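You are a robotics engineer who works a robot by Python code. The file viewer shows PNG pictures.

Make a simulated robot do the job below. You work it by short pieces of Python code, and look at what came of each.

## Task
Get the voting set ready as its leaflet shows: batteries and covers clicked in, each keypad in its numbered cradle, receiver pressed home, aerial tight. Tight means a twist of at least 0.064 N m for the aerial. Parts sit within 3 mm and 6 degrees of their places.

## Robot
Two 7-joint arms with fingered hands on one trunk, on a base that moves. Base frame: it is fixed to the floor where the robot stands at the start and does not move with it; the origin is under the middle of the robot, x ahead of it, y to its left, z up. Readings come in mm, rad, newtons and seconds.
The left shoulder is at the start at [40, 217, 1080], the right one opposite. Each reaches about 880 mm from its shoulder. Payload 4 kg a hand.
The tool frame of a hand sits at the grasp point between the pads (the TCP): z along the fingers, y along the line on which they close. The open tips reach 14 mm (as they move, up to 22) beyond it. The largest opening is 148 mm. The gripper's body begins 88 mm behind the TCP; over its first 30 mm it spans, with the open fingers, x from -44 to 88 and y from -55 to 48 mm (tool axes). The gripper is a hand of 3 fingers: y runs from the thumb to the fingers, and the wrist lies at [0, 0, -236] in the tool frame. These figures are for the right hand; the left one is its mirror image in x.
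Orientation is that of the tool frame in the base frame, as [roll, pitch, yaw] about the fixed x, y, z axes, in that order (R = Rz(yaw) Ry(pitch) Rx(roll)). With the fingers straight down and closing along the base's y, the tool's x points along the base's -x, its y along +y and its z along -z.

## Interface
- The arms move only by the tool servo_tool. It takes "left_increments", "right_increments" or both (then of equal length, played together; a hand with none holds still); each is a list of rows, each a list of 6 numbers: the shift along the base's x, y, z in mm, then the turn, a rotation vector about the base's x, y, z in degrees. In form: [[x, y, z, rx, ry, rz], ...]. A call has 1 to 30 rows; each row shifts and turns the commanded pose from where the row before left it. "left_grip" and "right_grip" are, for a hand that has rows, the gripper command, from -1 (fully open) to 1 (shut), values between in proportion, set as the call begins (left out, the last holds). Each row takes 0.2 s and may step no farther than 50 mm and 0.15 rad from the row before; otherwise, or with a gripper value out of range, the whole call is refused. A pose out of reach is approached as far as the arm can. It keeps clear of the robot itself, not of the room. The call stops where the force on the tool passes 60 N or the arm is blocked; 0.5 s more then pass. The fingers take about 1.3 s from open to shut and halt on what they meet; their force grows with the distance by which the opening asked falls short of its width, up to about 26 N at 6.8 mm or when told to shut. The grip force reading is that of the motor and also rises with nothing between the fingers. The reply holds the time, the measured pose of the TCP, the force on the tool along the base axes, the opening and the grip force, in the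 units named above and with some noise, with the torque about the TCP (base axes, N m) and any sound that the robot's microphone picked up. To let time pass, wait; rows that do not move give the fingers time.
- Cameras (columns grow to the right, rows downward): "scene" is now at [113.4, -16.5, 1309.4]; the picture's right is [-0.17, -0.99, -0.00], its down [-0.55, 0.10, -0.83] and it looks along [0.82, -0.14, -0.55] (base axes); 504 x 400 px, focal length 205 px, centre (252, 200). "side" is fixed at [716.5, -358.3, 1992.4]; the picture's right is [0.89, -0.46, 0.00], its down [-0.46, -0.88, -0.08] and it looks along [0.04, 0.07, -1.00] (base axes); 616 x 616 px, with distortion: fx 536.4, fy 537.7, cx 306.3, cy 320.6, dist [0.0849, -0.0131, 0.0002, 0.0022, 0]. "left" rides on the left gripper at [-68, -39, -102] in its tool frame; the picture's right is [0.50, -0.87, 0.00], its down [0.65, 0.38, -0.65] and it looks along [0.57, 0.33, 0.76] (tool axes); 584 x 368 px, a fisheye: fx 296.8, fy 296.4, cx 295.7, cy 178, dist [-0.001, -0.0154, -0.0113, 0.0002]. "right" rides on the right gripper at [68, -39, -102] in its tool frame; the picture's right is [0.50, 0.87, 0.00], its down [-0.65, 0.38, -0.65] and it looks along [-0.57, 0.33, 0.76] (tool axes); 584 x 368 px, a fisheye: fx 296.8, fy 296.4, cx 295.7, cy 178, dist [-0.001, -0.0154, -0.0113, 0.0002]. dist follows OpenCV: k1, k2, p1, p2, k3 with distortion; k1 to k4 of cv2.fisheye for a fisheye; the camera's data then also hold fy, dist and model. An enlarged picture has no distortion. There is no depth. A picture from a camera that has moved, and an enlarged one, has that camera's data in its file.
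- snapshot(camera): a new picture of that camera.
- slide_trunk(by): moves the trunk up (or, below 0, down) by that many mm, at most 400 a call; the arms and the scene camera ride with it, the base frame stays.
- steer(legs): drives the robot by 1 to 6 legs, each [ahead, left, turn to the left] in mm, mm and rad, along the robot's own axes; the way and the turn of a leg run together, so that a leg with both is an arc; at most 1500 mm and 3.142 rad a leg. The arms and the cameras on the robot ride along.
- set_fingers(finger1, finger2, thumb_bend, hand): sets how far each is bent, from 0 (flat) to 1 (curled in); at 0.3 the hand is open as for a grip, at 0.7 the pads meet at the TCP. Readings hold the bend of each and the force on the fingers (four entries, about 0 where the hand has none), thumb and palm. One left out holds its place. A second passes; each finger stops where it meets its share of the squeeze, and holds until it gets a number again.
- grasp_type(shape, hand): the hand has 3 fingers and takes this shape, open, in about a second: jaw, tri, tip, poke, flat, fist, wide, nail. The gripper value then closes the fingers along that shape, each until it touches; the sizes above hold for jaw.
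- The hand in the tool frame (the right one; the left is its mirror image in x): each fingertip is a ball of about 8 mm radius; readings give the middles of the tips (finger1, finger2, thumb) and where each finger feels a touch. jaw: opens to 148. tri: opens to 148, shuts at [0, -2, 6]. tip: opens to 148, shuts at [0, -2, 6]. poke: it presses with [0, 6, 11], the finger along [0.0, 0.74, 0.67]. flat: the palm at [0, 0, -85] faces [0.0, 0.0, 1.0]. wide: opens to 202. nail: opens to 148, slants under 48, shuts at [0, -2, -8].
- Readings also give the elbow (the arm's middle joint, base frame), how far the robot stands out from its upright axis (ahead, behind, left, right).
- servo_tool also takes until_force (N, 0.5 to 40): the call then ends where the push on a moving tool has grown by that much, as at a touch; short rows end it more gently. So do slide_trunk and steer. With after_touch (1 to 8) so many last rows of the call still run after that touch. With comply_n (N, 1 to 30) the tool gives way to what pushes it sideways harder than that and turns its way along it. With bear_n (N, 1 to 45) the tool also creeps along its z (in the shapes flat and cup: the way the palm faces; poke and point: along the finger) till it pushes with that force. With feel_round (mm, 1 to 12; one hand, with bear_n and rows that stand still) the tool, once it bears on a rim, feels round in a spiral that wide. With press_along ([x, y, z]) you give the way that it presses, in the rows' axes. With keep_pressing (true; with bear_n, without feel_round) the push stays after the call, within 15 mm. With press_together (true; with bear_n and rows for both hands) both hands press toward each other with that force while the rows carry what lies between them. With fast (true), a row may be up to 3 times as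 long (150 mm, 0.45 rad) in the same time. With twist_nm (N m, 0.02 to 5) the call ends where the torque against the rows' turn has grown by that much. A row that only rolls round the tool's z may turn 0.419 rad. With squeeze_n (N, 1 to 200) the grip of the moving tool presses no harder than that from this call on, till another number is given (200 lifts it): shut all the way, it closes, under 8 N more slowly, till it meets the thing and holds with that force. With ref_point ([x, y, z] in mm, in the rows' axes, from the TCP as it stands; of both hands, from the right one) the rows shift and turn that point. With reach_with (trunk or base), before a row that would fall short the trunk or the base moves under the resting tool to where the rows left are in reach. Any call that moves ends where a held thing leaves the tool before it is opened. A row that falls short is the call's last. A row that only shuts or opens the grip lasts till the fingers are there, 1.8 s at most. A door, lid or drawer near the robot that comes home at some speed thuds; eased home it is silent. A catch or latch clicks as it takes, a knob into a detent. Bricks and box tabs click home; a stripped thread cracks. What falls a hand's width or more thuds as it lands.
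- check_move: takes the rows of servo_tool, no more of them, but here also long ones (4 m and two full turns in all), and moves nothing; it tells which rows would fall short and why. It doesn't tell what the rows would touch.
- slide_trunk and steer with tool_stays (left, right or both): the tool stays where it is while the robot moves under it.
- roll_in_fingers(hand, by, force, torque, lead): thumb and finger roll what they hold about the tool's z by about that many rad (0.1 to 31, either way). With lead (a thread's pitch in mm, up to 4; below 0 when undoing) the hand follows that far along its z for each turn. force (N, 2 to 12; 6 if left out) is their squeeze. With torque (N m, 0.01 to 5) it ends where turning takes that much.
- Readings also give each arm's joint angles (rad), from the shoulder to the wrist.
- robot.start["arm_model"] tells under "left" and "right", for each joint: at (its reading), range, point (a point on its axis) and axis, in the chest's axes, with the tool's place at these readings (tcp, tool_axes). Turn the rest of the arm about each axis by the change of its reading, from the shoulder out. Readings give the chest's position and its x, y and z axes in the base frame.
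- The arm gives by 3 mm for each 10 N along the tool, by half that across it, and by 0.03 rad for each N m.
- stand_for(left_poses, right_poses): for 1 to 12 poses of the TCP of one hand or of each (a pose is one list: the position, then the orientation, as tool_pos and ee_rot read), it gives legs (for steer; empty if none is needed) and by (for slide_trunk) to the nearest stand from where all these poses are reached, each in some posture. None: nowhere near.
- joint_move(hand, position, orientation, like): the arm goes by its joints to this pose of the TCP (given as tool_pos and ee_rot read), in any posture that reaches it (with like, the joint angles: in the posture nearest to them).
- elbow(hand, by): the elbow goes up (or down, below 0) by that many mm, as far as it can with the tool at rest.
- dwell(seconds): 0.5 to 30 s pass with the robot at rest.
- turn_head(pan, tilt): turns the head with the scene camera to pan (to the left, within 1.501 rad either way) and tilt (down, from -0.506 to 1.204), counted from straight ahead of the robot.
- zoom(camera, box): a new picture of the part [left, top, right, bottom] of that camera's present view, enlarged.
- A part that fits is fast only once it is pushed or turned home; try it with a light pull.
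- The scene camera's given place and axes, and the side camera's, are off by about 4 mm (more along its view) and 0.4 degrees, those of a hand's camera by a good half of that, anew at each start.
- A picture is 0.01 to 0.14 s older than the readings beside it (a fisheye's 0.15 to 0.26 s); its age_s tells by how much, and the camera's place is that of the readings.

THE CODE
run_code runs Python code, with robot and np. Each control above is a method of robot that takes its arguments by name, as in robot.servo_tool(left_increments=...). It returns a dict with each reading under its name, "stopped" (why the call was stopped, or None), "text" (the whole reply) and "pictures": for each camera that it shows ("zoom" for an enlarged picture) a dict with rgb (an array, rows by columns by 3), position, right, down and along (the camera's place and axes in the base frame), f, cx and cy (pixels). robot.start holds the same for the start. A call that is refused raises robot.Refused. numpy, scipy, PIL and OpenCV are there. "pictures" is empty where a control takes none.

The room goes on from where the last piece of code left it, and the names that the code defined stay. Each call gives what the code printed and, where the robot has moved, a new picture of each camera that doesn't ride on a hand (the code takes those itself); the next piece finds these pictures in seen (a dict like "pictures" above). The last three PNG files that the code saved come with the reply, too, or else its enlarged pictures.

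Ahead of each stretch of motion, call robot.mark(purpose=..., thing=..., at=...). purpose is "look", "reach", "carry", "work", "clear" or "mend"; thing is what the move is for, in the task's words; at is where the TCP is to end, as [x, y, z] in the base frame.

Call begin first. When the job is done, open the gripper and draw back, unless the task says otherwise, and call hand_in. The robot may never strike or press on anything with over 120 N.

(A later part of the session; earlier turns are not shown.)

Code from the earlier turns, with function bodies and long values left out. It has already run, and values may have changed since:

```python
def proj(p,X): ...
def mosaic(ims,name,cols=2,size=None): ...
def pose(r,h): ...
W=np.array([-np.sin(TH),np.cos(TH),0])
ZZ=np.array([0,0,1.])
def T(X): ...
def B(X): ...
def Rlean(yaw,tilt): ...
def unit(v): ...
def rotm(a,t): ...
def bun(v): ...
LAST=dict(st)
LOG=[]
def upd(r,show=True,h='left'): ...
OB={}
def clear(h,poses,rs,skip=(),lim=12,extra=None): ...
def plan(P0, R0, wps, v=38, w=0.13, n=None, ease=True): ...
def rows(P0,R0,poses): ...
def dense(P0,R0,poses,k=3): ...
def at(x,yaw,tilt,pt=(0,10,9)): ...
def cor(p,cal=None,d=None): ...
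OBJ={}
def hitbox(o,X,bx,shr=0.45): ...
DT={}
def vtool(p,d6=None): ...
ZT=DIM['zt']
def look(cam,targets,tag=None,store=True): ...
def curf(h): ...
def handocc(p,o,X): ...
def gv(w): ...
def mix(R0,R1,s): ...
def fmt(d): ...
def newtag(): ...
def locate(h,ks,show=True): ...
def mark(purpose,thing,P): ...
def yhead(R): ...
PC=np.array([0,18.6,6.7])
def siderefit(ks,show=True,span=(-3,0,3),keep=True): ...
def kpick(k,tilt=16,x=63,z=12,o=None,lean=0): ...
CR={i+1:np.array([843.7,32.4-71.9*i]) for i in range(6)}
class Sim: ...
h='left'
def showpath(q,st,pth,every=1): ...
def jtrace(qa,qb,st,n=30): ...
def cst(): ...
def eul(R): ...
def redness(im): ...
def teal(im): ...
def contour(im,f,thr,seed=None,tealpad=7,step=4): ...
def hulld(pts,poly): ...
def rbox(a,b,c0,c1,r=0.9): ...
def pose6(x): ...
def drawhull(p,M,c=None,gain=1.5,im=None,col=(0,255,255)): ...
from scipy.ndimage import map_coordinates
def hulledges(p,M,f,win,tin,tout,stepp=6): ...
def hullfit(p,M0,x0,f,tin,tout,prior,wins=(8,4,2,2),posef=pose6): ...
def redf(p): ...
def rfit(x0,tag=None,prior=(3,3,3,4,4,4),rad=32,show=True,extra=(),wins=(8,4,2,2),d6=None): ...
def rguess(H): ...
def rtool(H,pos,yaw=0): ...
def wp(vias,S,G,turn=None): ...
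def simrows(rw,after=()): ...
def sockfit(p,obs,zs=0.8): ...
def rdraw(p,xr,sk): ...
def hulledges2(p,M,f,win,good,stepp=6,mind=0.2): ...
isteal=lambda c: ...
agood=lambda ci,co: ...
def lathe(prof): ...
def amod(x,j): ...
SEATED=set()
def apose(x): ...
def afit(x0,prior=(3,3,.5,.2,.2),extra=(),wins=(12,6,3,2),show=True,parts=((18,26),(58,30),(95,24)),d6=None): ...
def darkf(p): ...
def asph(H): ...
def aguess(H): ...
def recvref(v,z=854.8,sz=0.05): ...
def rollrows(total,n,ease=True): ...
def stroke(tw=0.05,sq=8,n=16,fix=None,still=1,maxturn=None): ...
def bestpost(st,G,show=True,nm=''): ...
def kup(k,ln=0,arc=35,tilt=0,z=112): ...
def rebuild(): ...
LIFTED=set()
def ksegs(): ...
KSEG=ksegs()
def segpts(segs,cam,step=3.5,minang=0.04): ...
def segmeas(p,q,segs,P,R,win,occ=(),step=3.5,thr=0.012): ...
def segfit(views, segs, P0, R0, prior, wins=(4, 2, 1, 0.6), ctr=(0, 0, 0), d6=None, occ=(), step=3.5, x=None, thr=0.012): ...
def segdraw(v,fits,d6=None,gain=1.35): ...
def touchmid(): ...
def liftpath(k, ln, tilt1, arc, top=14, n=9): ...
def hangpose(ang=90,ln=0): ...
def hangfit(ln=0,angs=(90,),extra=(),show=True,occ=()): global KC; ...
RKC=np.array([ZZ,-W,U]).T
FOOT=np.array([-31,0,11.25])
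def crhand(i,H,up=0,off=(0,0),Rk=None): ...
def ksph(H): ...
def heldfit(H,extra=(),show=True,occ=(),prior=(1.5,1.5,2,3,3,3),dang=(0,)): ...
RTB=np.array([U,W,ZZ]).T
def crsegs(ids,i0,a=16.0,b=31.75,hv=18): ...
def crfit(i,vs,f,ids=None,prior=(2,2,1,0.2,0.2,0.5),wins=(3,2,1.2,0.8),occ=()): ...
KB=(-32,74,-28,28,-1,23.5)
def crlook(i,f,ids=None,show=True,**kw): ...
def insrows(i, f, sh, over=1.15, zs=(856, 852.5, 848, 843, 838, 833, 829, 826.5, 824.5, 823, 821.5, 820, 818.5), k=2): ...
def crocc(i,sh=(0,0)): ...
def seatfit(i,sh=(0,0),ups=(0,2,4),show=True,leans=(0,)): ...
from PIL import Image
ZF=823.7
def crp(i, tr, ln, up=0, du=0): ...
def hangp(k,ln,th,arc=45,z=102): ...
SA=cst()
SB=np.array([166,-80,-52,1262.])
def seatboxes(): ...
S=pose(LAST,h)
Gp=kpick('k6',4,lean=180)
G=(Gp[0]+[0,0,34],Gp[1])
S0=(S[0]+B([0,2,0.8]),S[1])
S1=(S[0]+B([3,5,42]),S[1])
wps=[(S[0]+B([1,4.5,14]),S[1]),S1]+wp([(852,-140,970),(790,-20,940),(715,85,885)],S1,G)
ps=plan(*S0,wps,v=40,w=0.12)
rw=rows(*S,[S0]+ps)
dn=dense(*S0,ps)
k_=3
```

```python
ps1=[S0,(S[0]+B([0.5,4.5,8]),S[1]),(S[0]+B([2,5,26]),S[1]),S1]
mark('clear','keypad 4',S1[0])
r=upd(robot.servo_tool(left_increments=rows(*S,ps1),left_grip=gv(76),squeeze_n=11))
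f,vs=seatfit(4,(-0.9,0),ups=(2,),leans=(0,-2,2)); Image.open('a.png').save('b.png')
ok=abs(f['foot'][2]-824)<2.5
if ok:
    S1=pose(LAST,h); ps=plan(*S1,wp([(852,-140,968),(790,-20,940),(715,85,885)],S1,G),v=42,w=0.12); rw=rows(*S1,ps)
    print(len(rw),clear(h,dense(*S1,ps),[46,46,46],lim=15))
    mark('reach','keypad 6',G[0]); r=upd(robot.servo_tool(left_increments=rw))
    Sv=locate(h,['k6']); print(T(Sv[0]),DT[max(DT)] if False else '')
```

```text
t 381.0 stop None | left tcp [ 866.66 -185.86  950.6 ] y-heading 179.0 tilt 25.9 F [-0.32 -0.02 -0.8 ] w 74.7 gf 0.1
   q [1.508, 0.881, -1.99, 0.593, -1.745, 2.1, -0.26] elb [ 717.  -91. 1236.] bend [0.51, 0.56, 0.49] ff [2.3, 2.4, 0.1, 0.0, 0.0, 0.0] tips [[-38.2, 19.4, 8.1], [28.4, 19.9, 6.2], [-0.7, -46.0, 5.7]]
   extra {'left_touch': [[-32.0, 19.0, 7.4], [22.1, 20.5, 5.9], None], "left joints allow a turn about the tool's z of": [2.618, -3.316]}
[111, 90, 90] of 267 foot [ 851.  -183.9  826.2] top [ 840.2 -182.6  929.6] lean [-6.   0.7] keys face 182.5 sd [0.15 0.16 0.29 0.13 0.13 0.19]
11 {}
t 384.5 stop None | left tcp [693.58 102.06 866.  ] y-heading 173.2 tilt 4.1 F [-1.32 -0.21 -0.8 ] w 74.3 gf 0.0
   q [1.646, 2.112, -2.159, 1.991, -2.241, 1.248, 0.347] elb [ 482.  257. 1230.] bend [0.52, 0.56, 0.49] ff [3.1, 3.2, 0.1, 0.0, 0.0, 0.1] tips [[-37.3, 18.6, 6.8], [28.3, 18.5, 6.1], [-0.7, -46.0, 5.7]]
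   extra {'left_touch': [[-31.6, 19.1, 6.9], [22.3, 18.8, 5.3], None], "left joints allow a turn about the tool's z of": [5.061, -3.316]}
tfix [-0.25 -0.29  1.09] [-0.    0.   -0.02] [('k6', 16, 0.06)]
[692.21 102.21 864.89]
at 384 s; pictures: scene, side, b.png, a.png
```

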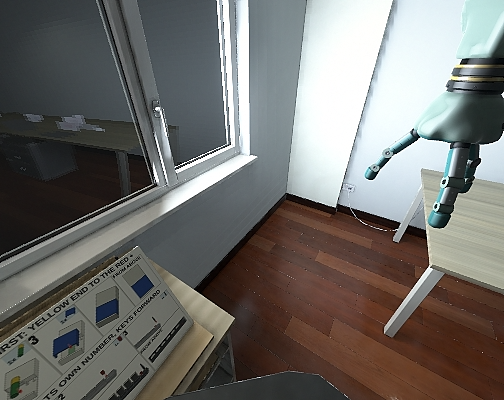

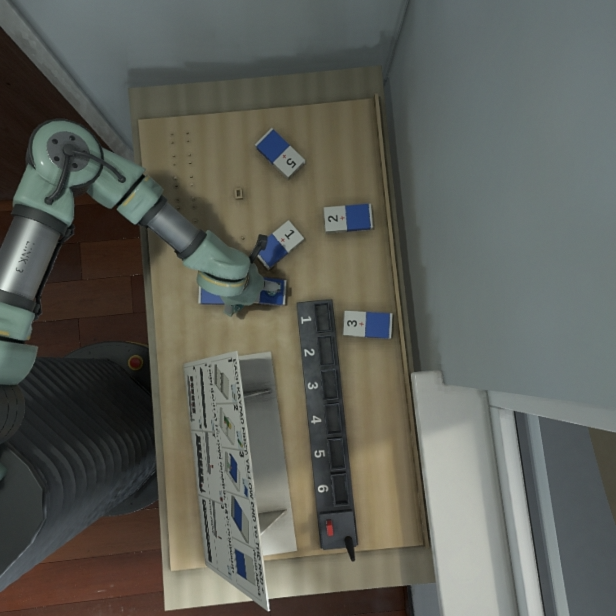

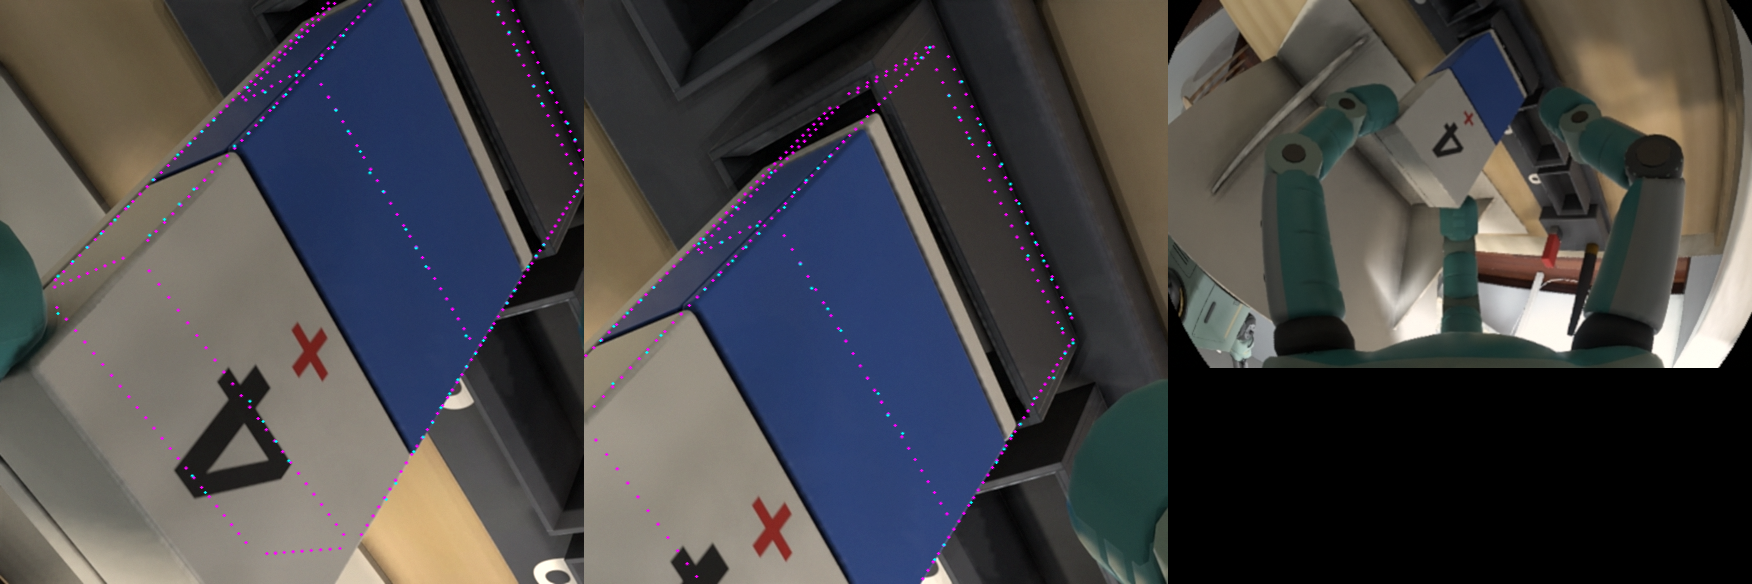

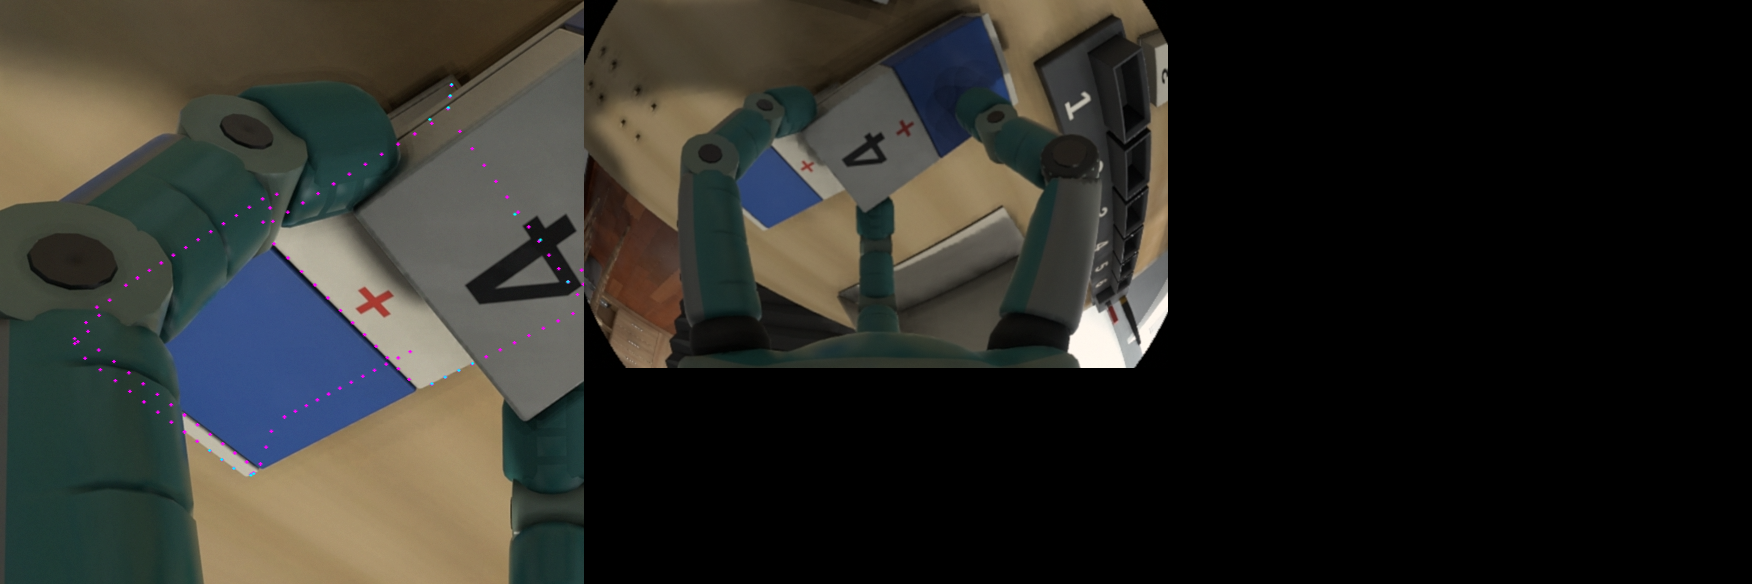

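```python
SEATED.remove(4); LIFTED.add('k4'); rebuild(); OB.pop('seat4',None)
print(LAST['left_shape'],LAST['left_mean force'] if 'left_mean force' in LAST else '', [l.get('sound') for l in LOG[-3:]], r['text'][-600:])
KC=np.array([58,0,13.])
f,vs=hangfit(0,(15,19,23,27,31,35))
```

```text
nail [-0.26, -0.09, -0.04] [None, None, None] 3, 0.3]
right_finger forces: [0.0, 0.2, 0.0, 0.0, 0.0, 0.1]
right_fingertips: [[70.8, 41.3, 6.8], [-71.3, 40.5, 6.3], [0.1, -82.3, 5.3]]
right_joint angles: [-0.051, 2.512, 0.246, 1.84, -1.161, 1.74, 1.391]
right_elbow: [-294.8, -475.1, 1556.8]
left joints allow a turn about the tool's z of: [5.061, -3.316]
trunk travel left (down, up): [-433.0, 72.0]
robot x, y, heading: [76.4, -247.2, -1.213]
stands out: [436.0, 276.0, 697.0, 501.0]
chest position: [78.1, -245.9, 1260.1]
chest axes: [[0.3492, -0.9371, -0.0014], [0.9371, 0.3492, -0.0009], [0.0013, -0.001, 1.0]]
head pan, tilt: [-0.173, 0.583]
[73, 78, 84, 41, 43, 40] of 171 foot [757.1  96.4 825.5] lean (u,w) deg [-53.1   9. ] keys face 175.7 contact [58.5  1.1 14. ] sd [0.12 0.15 0.33 0.17 0.28 0.16]
at 384 s; pictures: a.png
```

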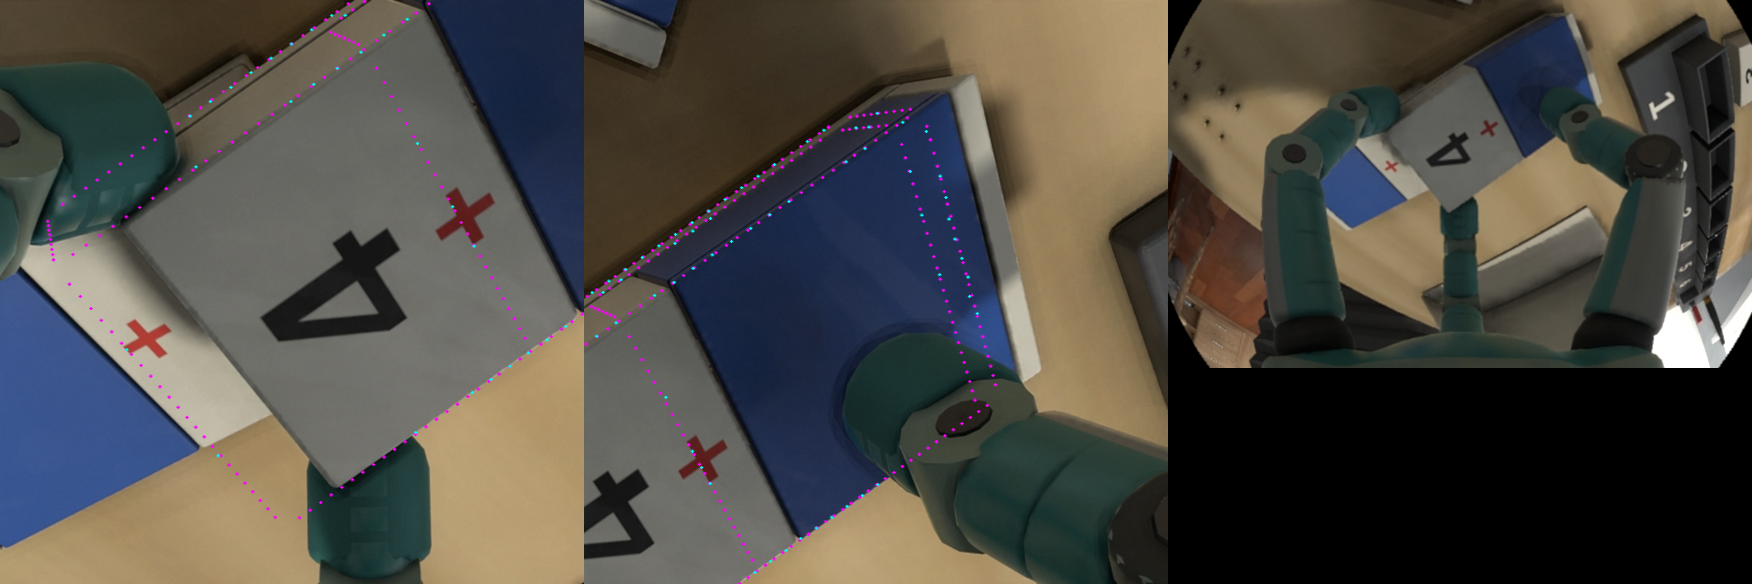

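```python
best=None
for kc in ([66,0,13.],[69,0,13.],[69,0,10.],[71,0,12.]):
    KC=np.array(kc); f,vs=hangfit(0,(20,23,26),show=False)
    if best is None or f['n']>best[0]['n']: best=(f,vs)
f,vs=best; Pt,Rt=f['S']; KC=f['R'].T@(Pt+Rt@touchmid()-f['P']); print(KC, T(f['R'][:,0]), T(f['R'][:,1]))
for t_ in LAST['left_touch'][:2]: print((f['R'].T@(Pt+Rt@np.array(t_)-f['P'])).round(1))
for t_ in LAST['left_fingertips']: print((f['R'].T@(Pt+Rt@np.array(t_)-f['P'])).round(1))
print('foot edge',T(f['P']+f['R']@[-31,0,0]),'head edge',T(f['P']+f['R']@[73,0,0]))
mosaic([segdraw(v_,[(KSEG,f)]) for v_ in vs[:2]],'a.png',cols=2)
```

```text
[131, 118, 84] of 179 foot [766.2  95.  822.8] lean (u,w) deg [-53.3   9. ] keys face 175.7 contact [68.1  1.1 14.3] sd [0.09 0.12 0.29 0.19 0.2  0.12]
[133, 141, 101] of 180 foot [766.2  95.  822.7] lean (u,w) deg [-53.3   9. ] keys face 175.9 contact [68.1  1.1 14.3] sd [0.09 0.13 0.31 0.19 0.21 0.12]
[132, 123, 129] of 180 foot [766.2  95.  822.7] lean (u,w) deg [-53.3   8.9] keys face 175.6 contact [68.1  1.1 14.2] sd [0.08 0.14 0.32 0.18 0.22 0.12]
[92, 142, 134] of 181 foot [766.1  95.  822.6] lean (u,w) deg [-53.2   9. ] keys face 175.6 contact [68.1  1.1 14.2] sd [0.09 0.14 0.3  0.2  0.21 0.12]
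[68.07  1.1  14.15] [-0.93  0.16  0.33] [-0.16 -0.99  0.03]
[ 69.1 -25.8  13.9]
[67.  28.  14.5]
[ 69.  -31.5  14.2]
[66.1 34.  13.7]
[ 8.6  2.8 40.5]
foot edge [762.34  95.26 811.99] head edge [665.7  111.52 846.83]
at 384 s; pictures: a.png
```

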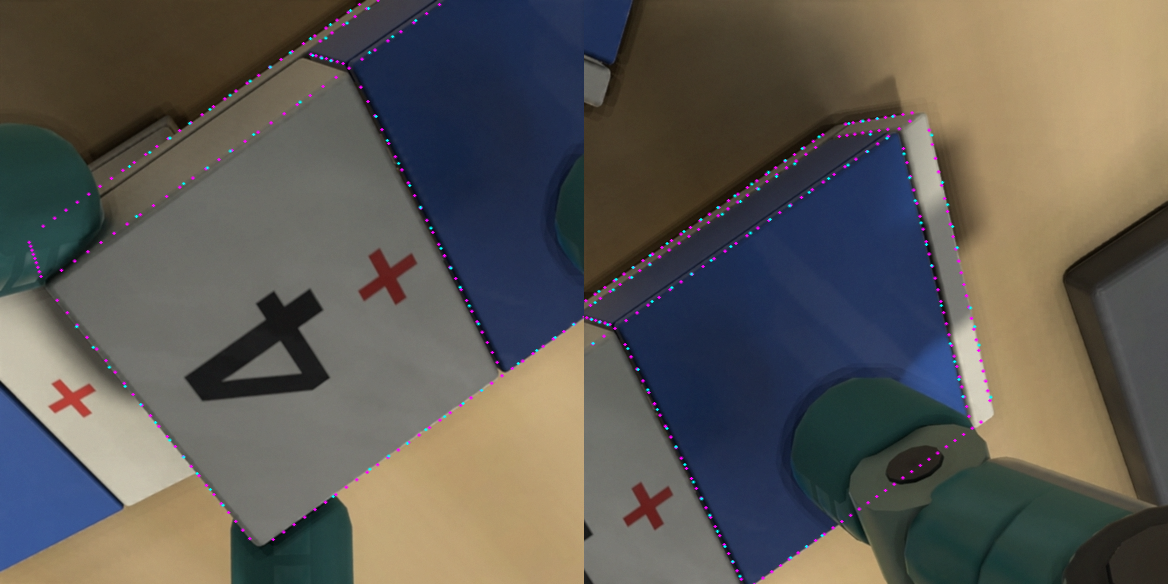

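```python
for l in LOG[-9:]: print(l['time'],l.get('left_shape'),l.get('left_width'),l.get('left_fingertips'))
def arcpath(f,als,drs,tilt1=None):
    Pt,Rt=f['S']; pc=touchmid(); C0=Pt+Rt@pc; kc=f['R'].T@(C0-f['P']); F=f['P']+f['R']@[-31,kc[1],0]; F[2]=ZT; hd=np.cross(f['R'][:,1],ZZ); hd=unit(hd*np.sign(hd@f['R'][:,0]))
    L=np.hypot(kc[0]+31,kc[2]); a0=np.degrees(np.arctan2(C0[2]-F[2],(C0-F)@hd)); e0=C0-(F+L*(np.cos(np.radians(a0))*hd+np.sin(np.radians(a0))*ZZ)); e0[2]=0
    R1=Rt if tilt1 is None else Rlean(yhead(Rt),tilt1); out=[]
    for a_,dr in zip(als,drs):
        R=mix(Rt,R1,min(1,(a_-a0)/(75-a0))); C=F+e0+(L+dr)*(np.cos(np.radians(a_))*hd+np.sin(np.radians(a_))*ZZ); out.append((C-R@pc,R))
    print('L %.1f a0 %.1f'%(L,a0),'F',T(F)); return rows(Pt,Rt,out),out
rw,ps=arcpath(f,[32,41,52,63,73,81,87.5,92.5,96,97.5],[0,-0.3,-0.6,-1,-1.5,-2.5,-4,-6,-7.5,-8])
print(np.round(rw,1)[:,:3].tolist(),clear(h,ps,curf(h)),robot.check_move(left_increments=rw)['text'][:60]); simrows(rw)
mark('mend','keypad 4',ps[-1][0]); r=upd(robot.servo_tool(left_increments=rw))
best=None
for kc in ([62,0,13.5],[65,0,13.5],[68,0,14.]):
    KC=np.array(kc); f,vs=hangfit(0,(88,84,80),show=False)
    if best is None or f['n']>best[0]['n']: best=(f,vs)
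f,vs=best; Pt,Rt=f['S']; KC=f['R'].T@(Pt+Rt@touchmid()-f['P']); mosaic([segdraw(v_,[(KSEG,f)]) for v_ in vs[:2]],'a.png',cols=2)
```

```text
359.5 nail 10.6 [[-8.7, 7.1, -8.2], [9.3, 7.6, -8.7], [0.1, -13.1, -9.3]]
366.7 nail 74.7 [[-38.5, 23.6, 4.7], [40.1, 22.3, 5.9], [-0.7, -46.0, 5.7]]
369.3 nail 74.7 [[-38.5, 23.6, 4.7], [40.1, 22.3, 5.9], [-0.7, -46.0, 5.7]]
370.6 fingers 57.6 [[-35.7, 17.9, 7.4], [30.5, 18.0, 7.5], [-0.7, -46.0, 5.7]]
373.1 fingers 58.0 [[-35.9, 18.4, 7.1], [28.0, 19.3, 6.2], [-0.7, -46.0, 5.7]]
375.4 fingers 58.1 [[-35.9, 18.4, 7.1], [28.0, 17.4, 6.5], [-0.7, -46.0, 5.7]]
378.6 fingers 58.4 [[-35.9, 18.4, 7.1], [26.9, 18.1, 5.9], [-0.7, -46.0, 5.7]]
381.0 nail 74.7 [[-38.2, 19.4, 8.1], [28.4, 19.9, 6.2], [-0.7, -46.0, 5.7]]
384.5 nail 74.3 [[-37.3, 18.6, 6.8], [28.3, 18.5, 6.1], [-0.7, -46.0, 5.7]]
L 100.1 a0 27.8 F [762.17  94.17 811.77]
[[3.1, -1.9, 6.3], [8.2, -4.9, 12.4], [12.1, -7.2, 12.9], [14.0, -8.3, 9.9], [13.9, -8.3, 6.0], [11.6, -7.0, 2.1], [9.5, -5.7, -0.4], [7.1, -4.3, -2.0], [4.8, -2.9, -1.9], [2.0, -1.2, -0.8]] {} every row is in reach
left fingertips at the last pose, as n
  sim [ 1.64  1.89 -1.99  1.7  -2.08  1.38  0.17] e0 lf135 mg0.41 ew258 [ 552.  223. 1242.]
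t 387.0 stop None | left tcp [792.21  89.44 910.8 ] y-heading 173.1 tilt 4.0 F [-1.14  1.48  2.5 ] w 74.3 gf 0.1
   q [1.655, 1.909, -2.004, 1.709, -2.084, 1.375, 0.157] elb [ 545.  228. 1247.] bend [0.52, 0.56, 0.49] ff [3.5, 2.3, 0.1, 0.0, 0.0, 0.0] tips [[-36.5, 18.7, 8.3], [28.3, 18.5, 6.1], [-0.7, -46.0, 5.7]]
   extra {'left_touch': [[-32.3, 19.3, 6.8], [20.8, 19.2, 5.7], None], "left joints allow a turn about the tool's z of": [3.142, -3.316]}
[96, 95, 116] of 277 foot [783.4  92.3 806.8] lean (u,w) deg [-8.  5.] keys face 173.8 contact [66.   2.7 15.2] sd [0.21 0.19 0.4  0.14 0.11 0.17]
[97, 95, 116] of 287 foot [782.3  91.7 801.5] lean (u,w) deg [-6.5  4.8] keys face 174.6 contact [71.2  2.3 14.4] sd [0.24 0.2  0.51 0.13 0.13 0.19]
[105, 93, 89] of 302 foot [773.9  90.1 799. ] lean (u,w) deg [-1.4  4.4] keys face 174.9 contact [73.5  0.3 13.4] sd [0.24 0.23 0.48 0.14 0.11 0.17]
at 387 s; pictures: scene, side, a.png
```

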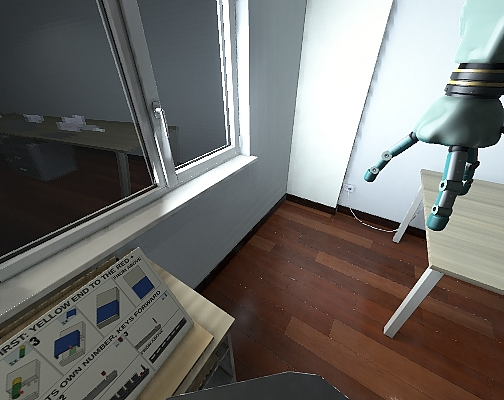

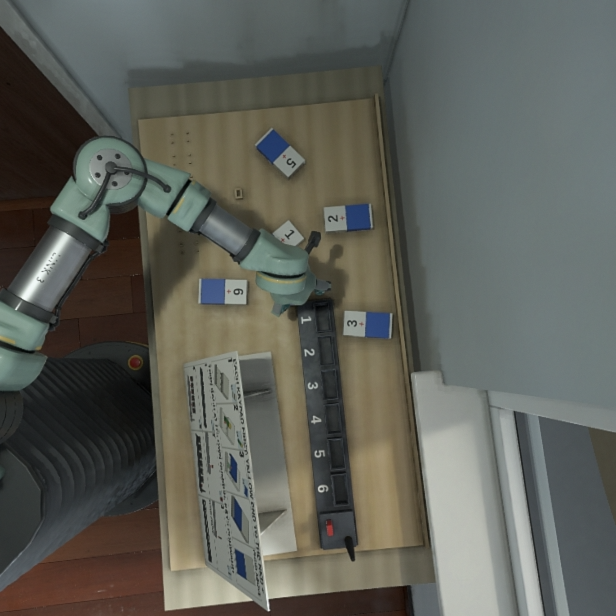

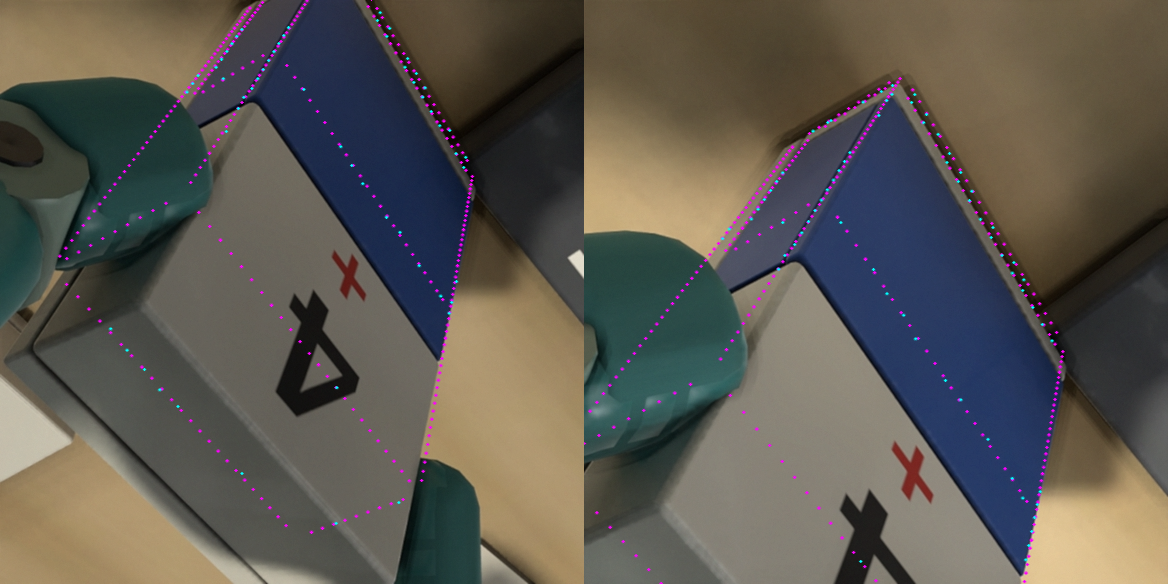

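```python
def gridfit(vs,cands,prior=(1.5,1.5,2,3,3,3),occ=(),top=4):
    fs=[segfit(vs,KSEG,P0,R0,prior,ctr=KC,wins=(3,1.5),occ=occ,step=5) for P0,R0 in cands]; fs.sort(key=lambda f:-f['n']/max(f['vis'],1))
    fs=[segfit(vs,KSEG,f['P'],f['R'],prior,ctr=KC,wins=(2,1.2,0.8,0.6),occ=occ) for f in fs[:top]]; print([(g['n'],g['vis']) for g in fs]); return max(fs,key=lambda f:f['n']/f['vis'])
def report(f,vs):
    Pt,Rt=vtool(vs[0],None); R=f['R']; up=T(R[:,0]); ky=T(-R[:,2]); f['foot']=T(f['P']+R@FOOT); f['H']=(Rt.T@(f['P']-Pt),Rt.T@R); f['S']=(Pt,Rt); f['yaw']=np.degrees(np.arctan2(ky[1],ky[0]))%360
    print('n',f['n'],'of',f['vis'],'foot',f['foot'].round(1),'lean (u,w) deg',np.degrees(np.arcsin(up[:2])).round(1),'keys face %.1f'%f['yaw'],'contacts',[(R.T@(Pt+Rt@np.array(t)-f['P'])).round(1) for t in LAST['left_touch'][:2] if t is not None])
cands=[]
for x_ in (54,58,62):
    for z_ in (11,15,19):
        KC=np.array([x_,0,z_*1.]); cands+=[hangpose(a_,0) for a_ in (74,79,84,89)]
KC=np.array([58,0,14.]); f=gridfit(vs[:2],cands); report(f,vs)
mosaic([segdraw(v_,[(KSEG,f)]) for v_ in vs[:2]]+[robot.snapshot(camera='left')['pictures']['left']['rgb']],'a.png',cols=3)
```

```text
[(171, 249), (168, 249), (109, 271), (123, 269)]
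n 171 of 249 foot [784.8  94.9 820.8] lean (u,w) deg [-12.5   2.7] keys face 172.9 contacts [array([ 52.2, -26.3,  17.9]), array([51.9, 26.8, 18.4])]
at 387 s; pictures: a.png
```

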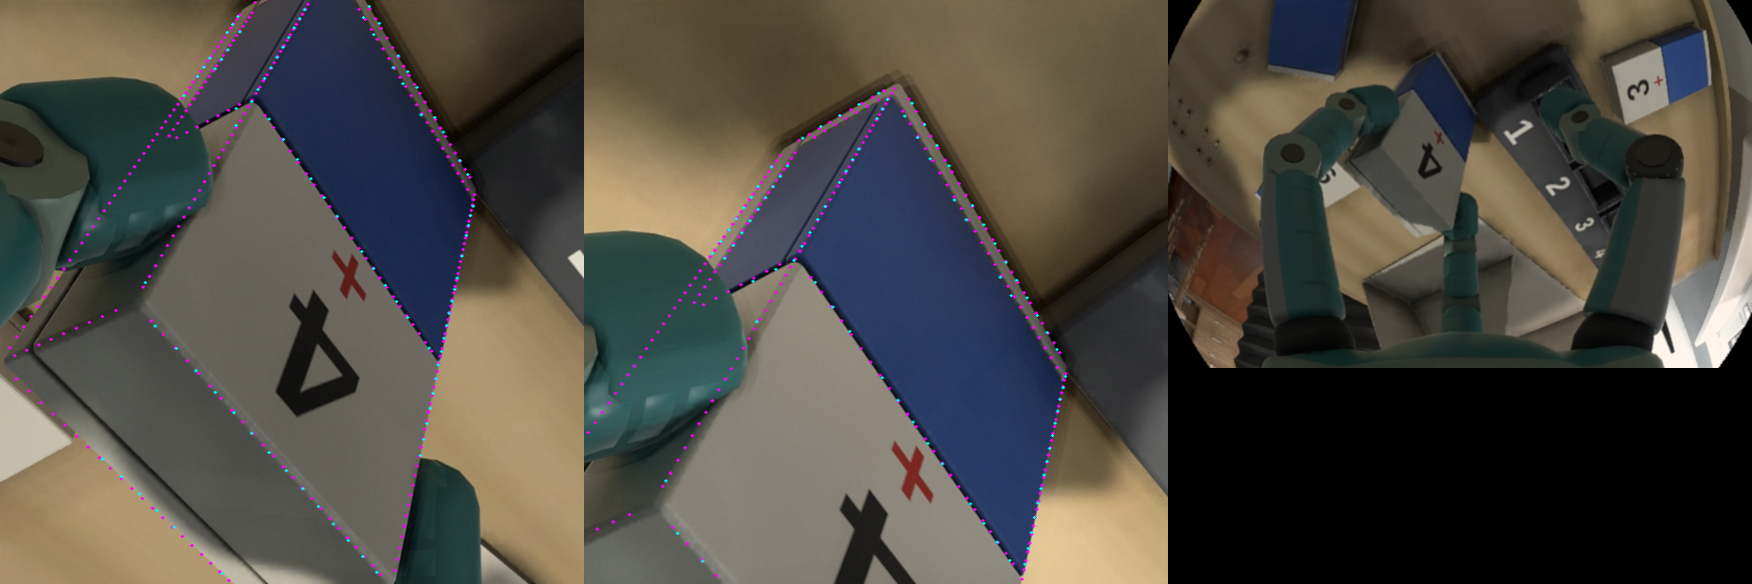

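```python
KC=np.array([52,0.2,18.1]); H4=f['H']; S=pose(LAST,h)
G0=crhand(4,H4,up=41); pc=touchmid(); Rg=rotm(W,np.radians(2))@G0[1]; G=(G0[0]+G0[1]@pc-Rg@pc,Rg)
print(T(G[0]),yhead(G[1]),T(-G[1][:,2]))
wps=[(S[0]+B([-1,1,14]),S[1]),(S[0]+B([4,-12,40]),mix(S[1],G[1],0.15)),(S[0]*0.5+G[0]*0.5+[0,0,22],mix(S[1],G[1],0.6)),G]
ps=plan(*S,wps,v=34,w=0.07); rw=rows(*S,ps)
print(len(rw),clear(h,dense(*S,ps),curf(h),extra=ksph(H4)),robot.check_move(left_increments=rw)['text'][:30]); simrows(rw)
for P,R in ps: print(T(P+R@(H4[0]+H4[1]@FOOT)).round(1),end=' ')
```

```text
[ 870.66 -189.31  948.15] 180.45382244837938 [ 0.19 -0.02  0.98]
12 {'dock': (3.4, 0, 38), 'table': (9.5, 0, 36), 'cradles': (9.6, 35, 36)} every row is in reach
left fin
  sim [ 1.55  1.08 -1.88  1.08 -1.83  1.73  0.27] e0 lf167 mg0.58 ew227 [ 709.  -20. 1253.]
[784.4  95.4 836.1] [785.6  85.5 859.8] [791.6  56.8 861.8] [797.3  27.  862.4] [802.9  -2.9 862.9] [808.6 -32.7 863.4] [814.7 -62.5 863.9] [821.1 -92.3 864. ] [ 827.5 -122.2  863.8] [ 834.  -152.   863.5] [ 838.5 -172.9  863.2] [ 840.8 -183.3  863. ]
at 387 s; pictures: scene, side
```

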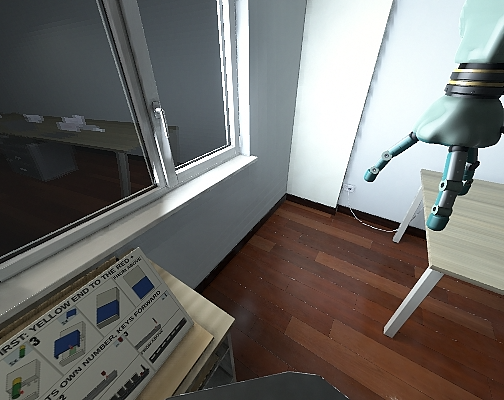

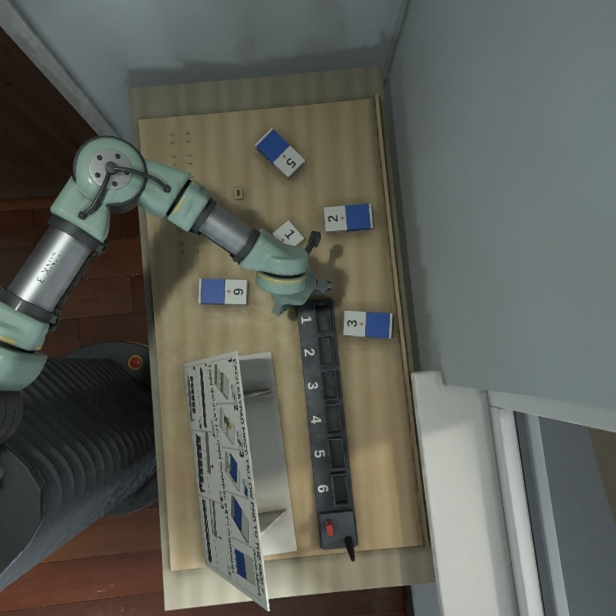

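```python
mark('mend','keypad 4',G[0]); r=upd(robot.servo_tool(left_increments=rw))
def heldfit(H,show=True,occ=(),dxs=(0,),dang=(0,-4,4)):
    P,R=pose(LAST,h); P0,R0=P+R@H[0],R@H[1]
    vs,full=look(h,[('kt',T(P0+R0@[52,0,14]),42),('kb',T(P0+R0@[-2,0,14]),42)],newtag()); cands=[]
    for a_ in dang:
        for dx in dxs:
            Ra=rotm(R0[:,1],np.radians(a_))@R0; cands.append((P0+R0@KC-Ra@(KC+[dx,0,0]),Ra))
    f=gridfit(vs,cands,occ=occ); report(f,vs)
    if show: mosaic([segdraw(v_,[(KSEG,f)]) for v_ in vs[:2]]+[full],'a.png',cols=3)
    return f,vs
f,vs=heldfit(H4,dxs=(0,2.5),dang=(0,-3,3,-6,6)); g,cv_=crlook(4,f)
```

```text
t 390.0 stop None | left tcp [ 870.68 -190.49  946.8 ] y-heading 180.8 tilt 10.8 F [-0.3   0.74 -0.3 ] w 74.3 gf 0.1
   q [1.557, 1.105, -1.852, 1.131, -1.857, 1.735, 0.298] elb [ 711.  -13. 1254.] bend [0.52, 0.56, 0.49] ff [2.9, 2.9, 0.0, 0.0, 0.0, 0.0] tips [[-37.6, 19.3, 6.5], [28.3, 18.5, 6.1], [-0.7, -46.0, 5.7]]
   extra {'left_touch': [[-31.7, 19.1, 7.4], [22.2, 18.8, 5.9], None], "left joints allow a turn about the tool's z of": [3.316, -2.793]}
[(163, 250), (161, 250), (160, 250), (143, 250)]
n 163 of 250 foot [ 846.7 -184.5  860.2] lean (u,w) deg [-2.1 -0.1] keys face 181.2 contacts [array([ 52.3, -25.8,  18.2]), array([52.4, 28.1, 18.1])]
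cradle 4 n 65 of 126 shift [-0.55  0.2   0.56 -0.21 -0.04 -0.88] sd [0.15 0.09 0.33 0.14 0.18 0.08]
at 390 s; pictures: scene, side, a.png, b.png
```

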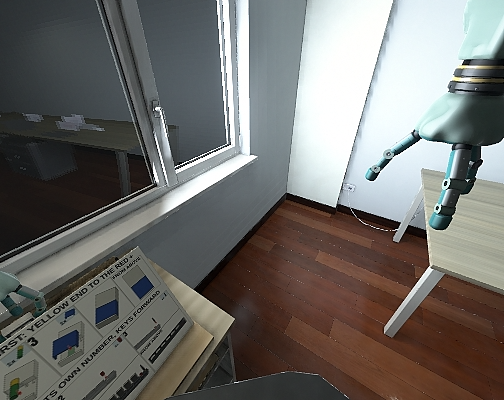

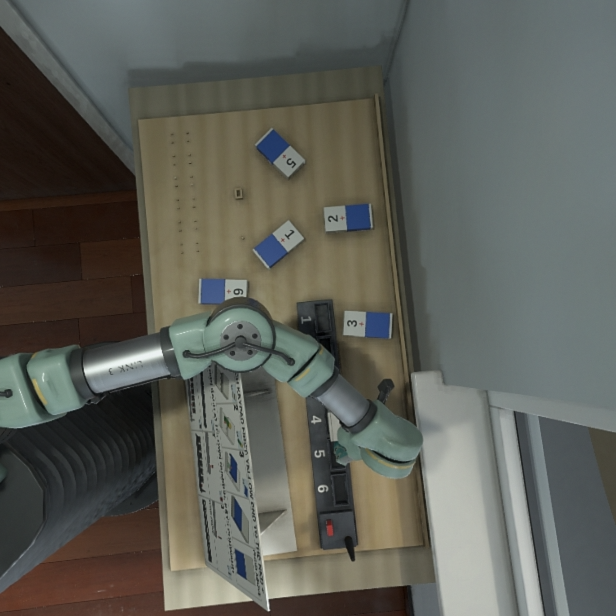

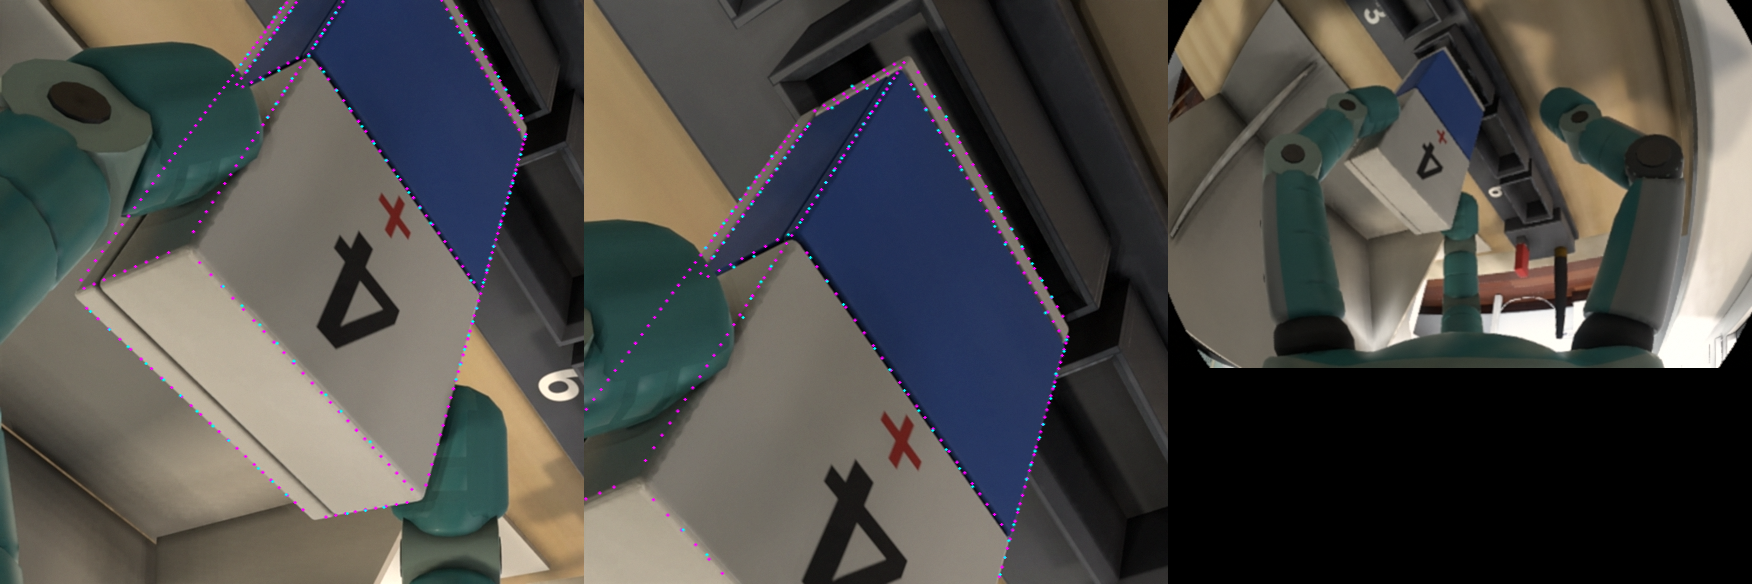

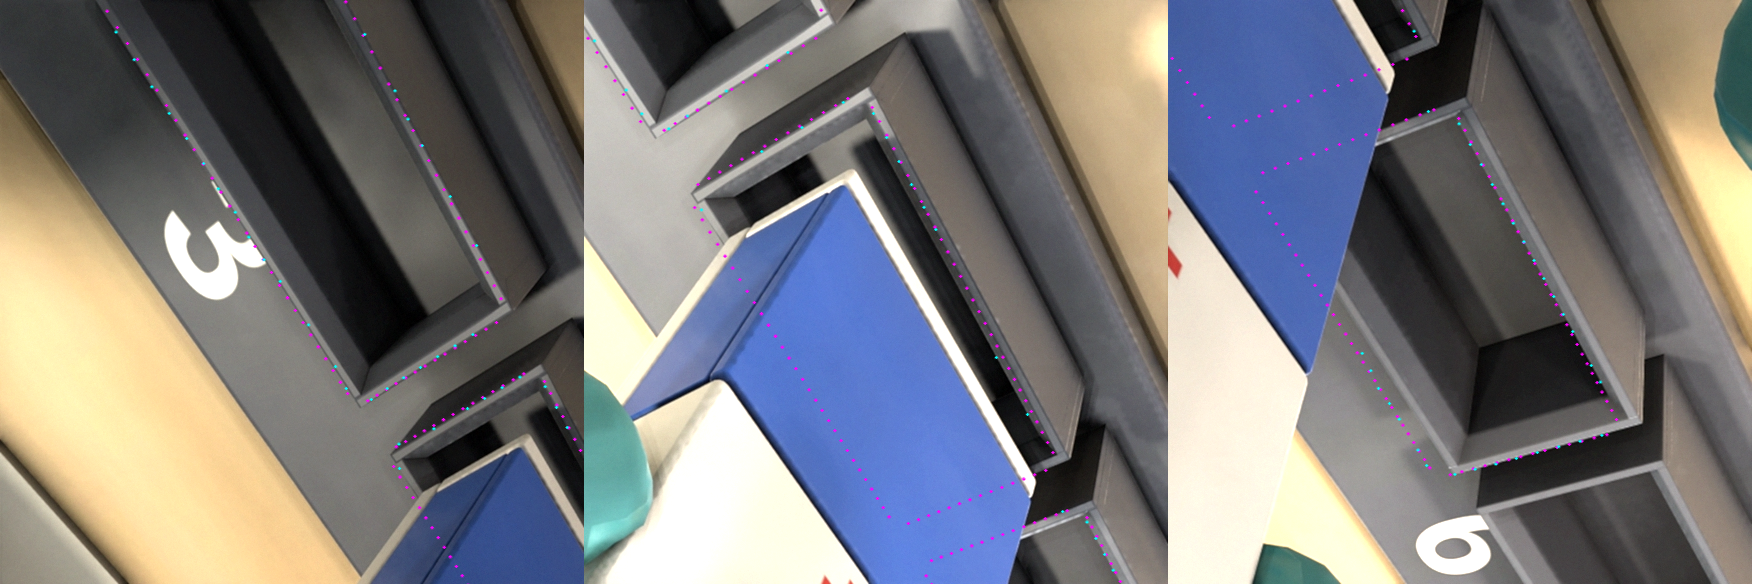

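```python
def crsegs(ids,i0,a=16.15,b=31.9,t=1.35):
    S_=[]; ex,ey,ez=np.eye(3)
    for i in ids:
        c=np.array([0,CR[i][1]-CR[i0][1],0.])
        for s in (-1,1):
            for a_,b_ in ((a,b),(a-t,b-t)):
                S_.append((c+[s*a_,-b+2,0],c+[s*a_,b-2,0],[ez])); S_.append((c+[-a+2,s*b_,0],c+[a-2,s*b_,0],[ez]))
    return S_
def crfit(i,vs,f,ids=None,prior=(1,1,0.7,0.15,0.15,0.3),wins=(0.7,0.5),occ=()):
    ids=ids or [j for j in (i-1,i,i+1) if 1<=j<=6]; sg=crsegs(ids,i); P0=B([CR[i][0],CR[i][1],849.0])
    oc=[(f['P'],f['R'],KB)] if f is not None else []
    oc+=[(B([CR[j][0],CR[j][1],ZF])-RKC@FOOT,RKC,KB) for j in SEATED]+list(occ); gs=[]
    for du in (-2,-0.7,0.7,2):
        for dw in (-2,-0.7,0.7,2):
            g=segfit(vs,sg,P0+B([du,dw,0]),RTB,prior,wins=wins,occ=oc,thr=0.006,step=5); g['sh']=T(g['P']-P0); gs.append(g)
    gs.sort(key=lambda g:-g['n']); g=gs[0]; print('cradle',i,[(g_['n'],g_['sh'].round(1).tolist()) for g_ in gs[:4]],'of',g['vis'],'turn',g['x'][3:].round(2)); g['sg']=sg; return g
g=crfit(4,cv_,f); mosaic([segdraw(v_,[(g['sg'],g)],gain=2.2) for v_ in cv_],'b.png',cols=3)
```

```text
cradle 4 [(110, [-0.6, -0.4, 0.2]), (110, [-0.9, 0.5, -0.5]), (110, [0.7, -0.3, 0.4]), (105, [-0.6, -1.8, 0.3])] of 170 turn [-0.02 -0.01  0.04]
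at 390 s; pictures: b.png
```

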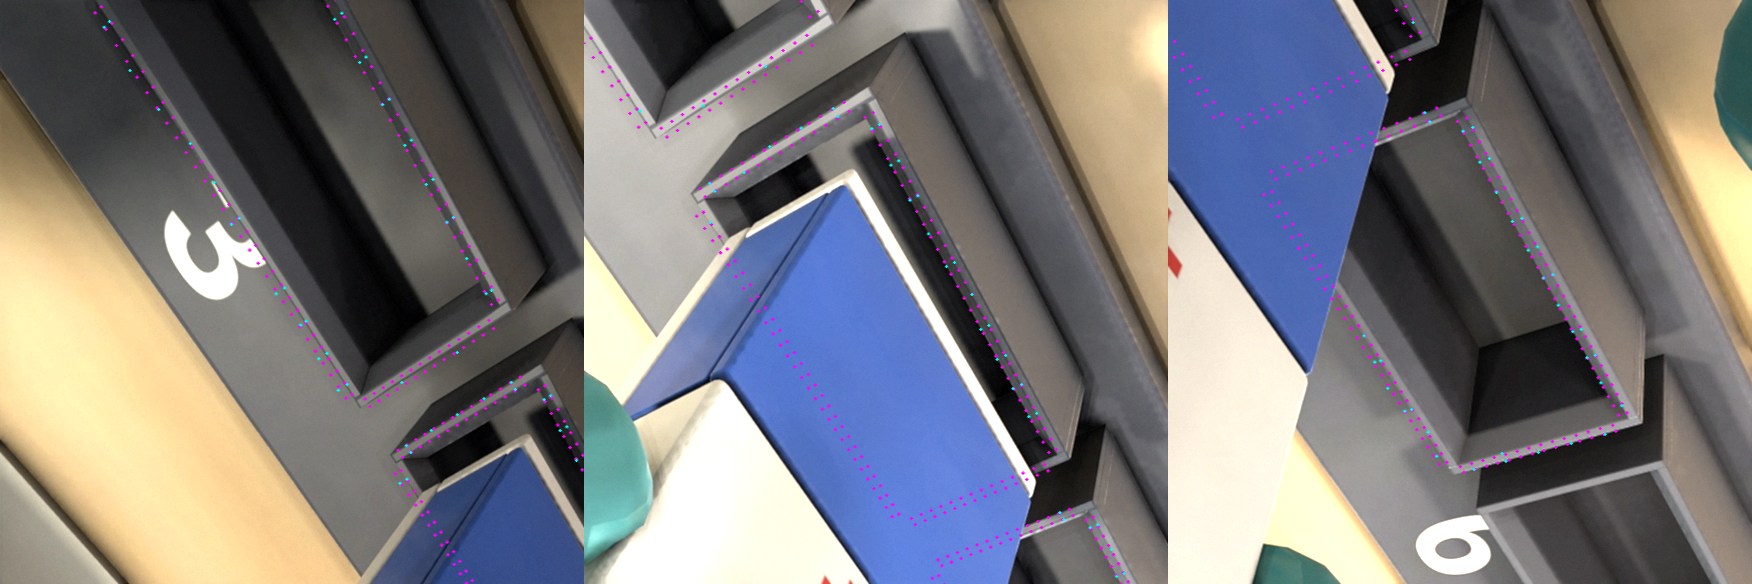

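```python
from scipy.ndimage import gaussian_filter
from scipy.optimize import minimize
def crfit(i,vs,f,ids=None,occ=()):
    ids=ids or [j for j in (i-1,i,i+1) if 1<=j<=6]; sg=crsegs(ids,i); P0=B([CR[i][0],CR[i][1],849.0])
    oc=[(f['P'],f['R'],(-34,76,-30,30,-3,25.5))] if f is not None else []
    oc+=[(B([CR[j][0],CR[j][1],ZF])-RKC@FOOT,RKC,(-34,76,-30,30,-3,25.5)) for j in SEATED]+list(occ); D=[]
    for p in vs:
        q=cor(p,None,None); X,Tn=segpts(sg,RTB.T@(q['position']-P0),1.5); Xw=P0+X@RTB.T; ok=~handocc(p,q['position'],Xw)
        for Po,Ro,bx in oc: ok&=~hitbox(Ro.T@(q['position']-Po),(Xw-Po)@Ro,bx,-0.8)
        uv=proj(q,Xw); tv=bun(proj(q,Xw+0.2*Tn@RTB.T)-uv); nv=np.stack([-tv[:,1],tv[:,0]],1); hh,ww=p['rgb'].shape[:2]; ok&=(uv[:,0]>25)&(uv[:,0]<ww-25)&(uv[:,1]>25)&(uv[:,1]<hh-25)
        I=np.log(p['rgb'].astype(float).mean(2)+12); D.append((q,Xw[ok],nv[ok],gaussian_filter(I,1.3,order=(0,1)),gaussian_filter(I,1.3,order=(1,0))))
    def sc(x):
        s=0;n=0
        for q,Xw,nv,gx,gy in D:
            if not len(Xw): continue
            Y=Xw-P0; Y=Y+np.cross(ZZ*np.radians(x[3]),Y); uv=proj(q,P0+Y+B(x[:3])); c=[uv[:,1],uv[:,0]]; s+=np.tanh(np.abs(map_coordinates(gx,c,order=1)*nv[:,0]+map_coordinates(gy,c,order=1)*nv[:,1])/0.025).sum(); n+=len(Xw)
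        return s/max(n,1)-0.01*x[2]**2-0.03*x[3]**2
    gr=sorted([(-sc(np.array([a,b,0,0.])),a,b) for a in np.arange(-3.5,3.6,0.35) for b in np.arange(-3.5,3.6,0.35)])[:10]
    rs=sorted([minimize(lambda x:-sc(x),[a,b,0,0],method='Nelder-Mead',options=dict(initial_simplex=np.array([a,b,0,0])+np.vstack([np.zeros(4),np.diag([.3,.3,.5,.2])]),xatol=.03,fatol=1e-3)) for _,a,b in gr],key=lambda r:r.fun)
    x=rs[0].x; print('cradle',i,[(round(-r.fun,2),r.x.round(1).tolist()) for r in rs[:10:3]]); return dict(P=P0+B(x[:3]),R=rotm(ZZ,np.radians(x[3]))@RTB,sh=x[:3],x=x,sg=sg)
g=crfit(4,cv_,f); mosaic([segdraw(v_,[(g['sg'],g)],gain=2.2) for v_ in cv_],'b.png',cols=3)
```

```text
cradle 4 [(np.float64(0.91), [0.7, 0.0, 0.3, -0.0]), (np.float64(0.89), [0.7, 0.5, 0.0, -0.0]), (np.float64(0.89), [0.6, 0.5, -0.2, 0.0]), (np.float64(0.83), [-0.6, -0.1, 0.1, 0.0])]
at 390 s; pictures: b.png
```

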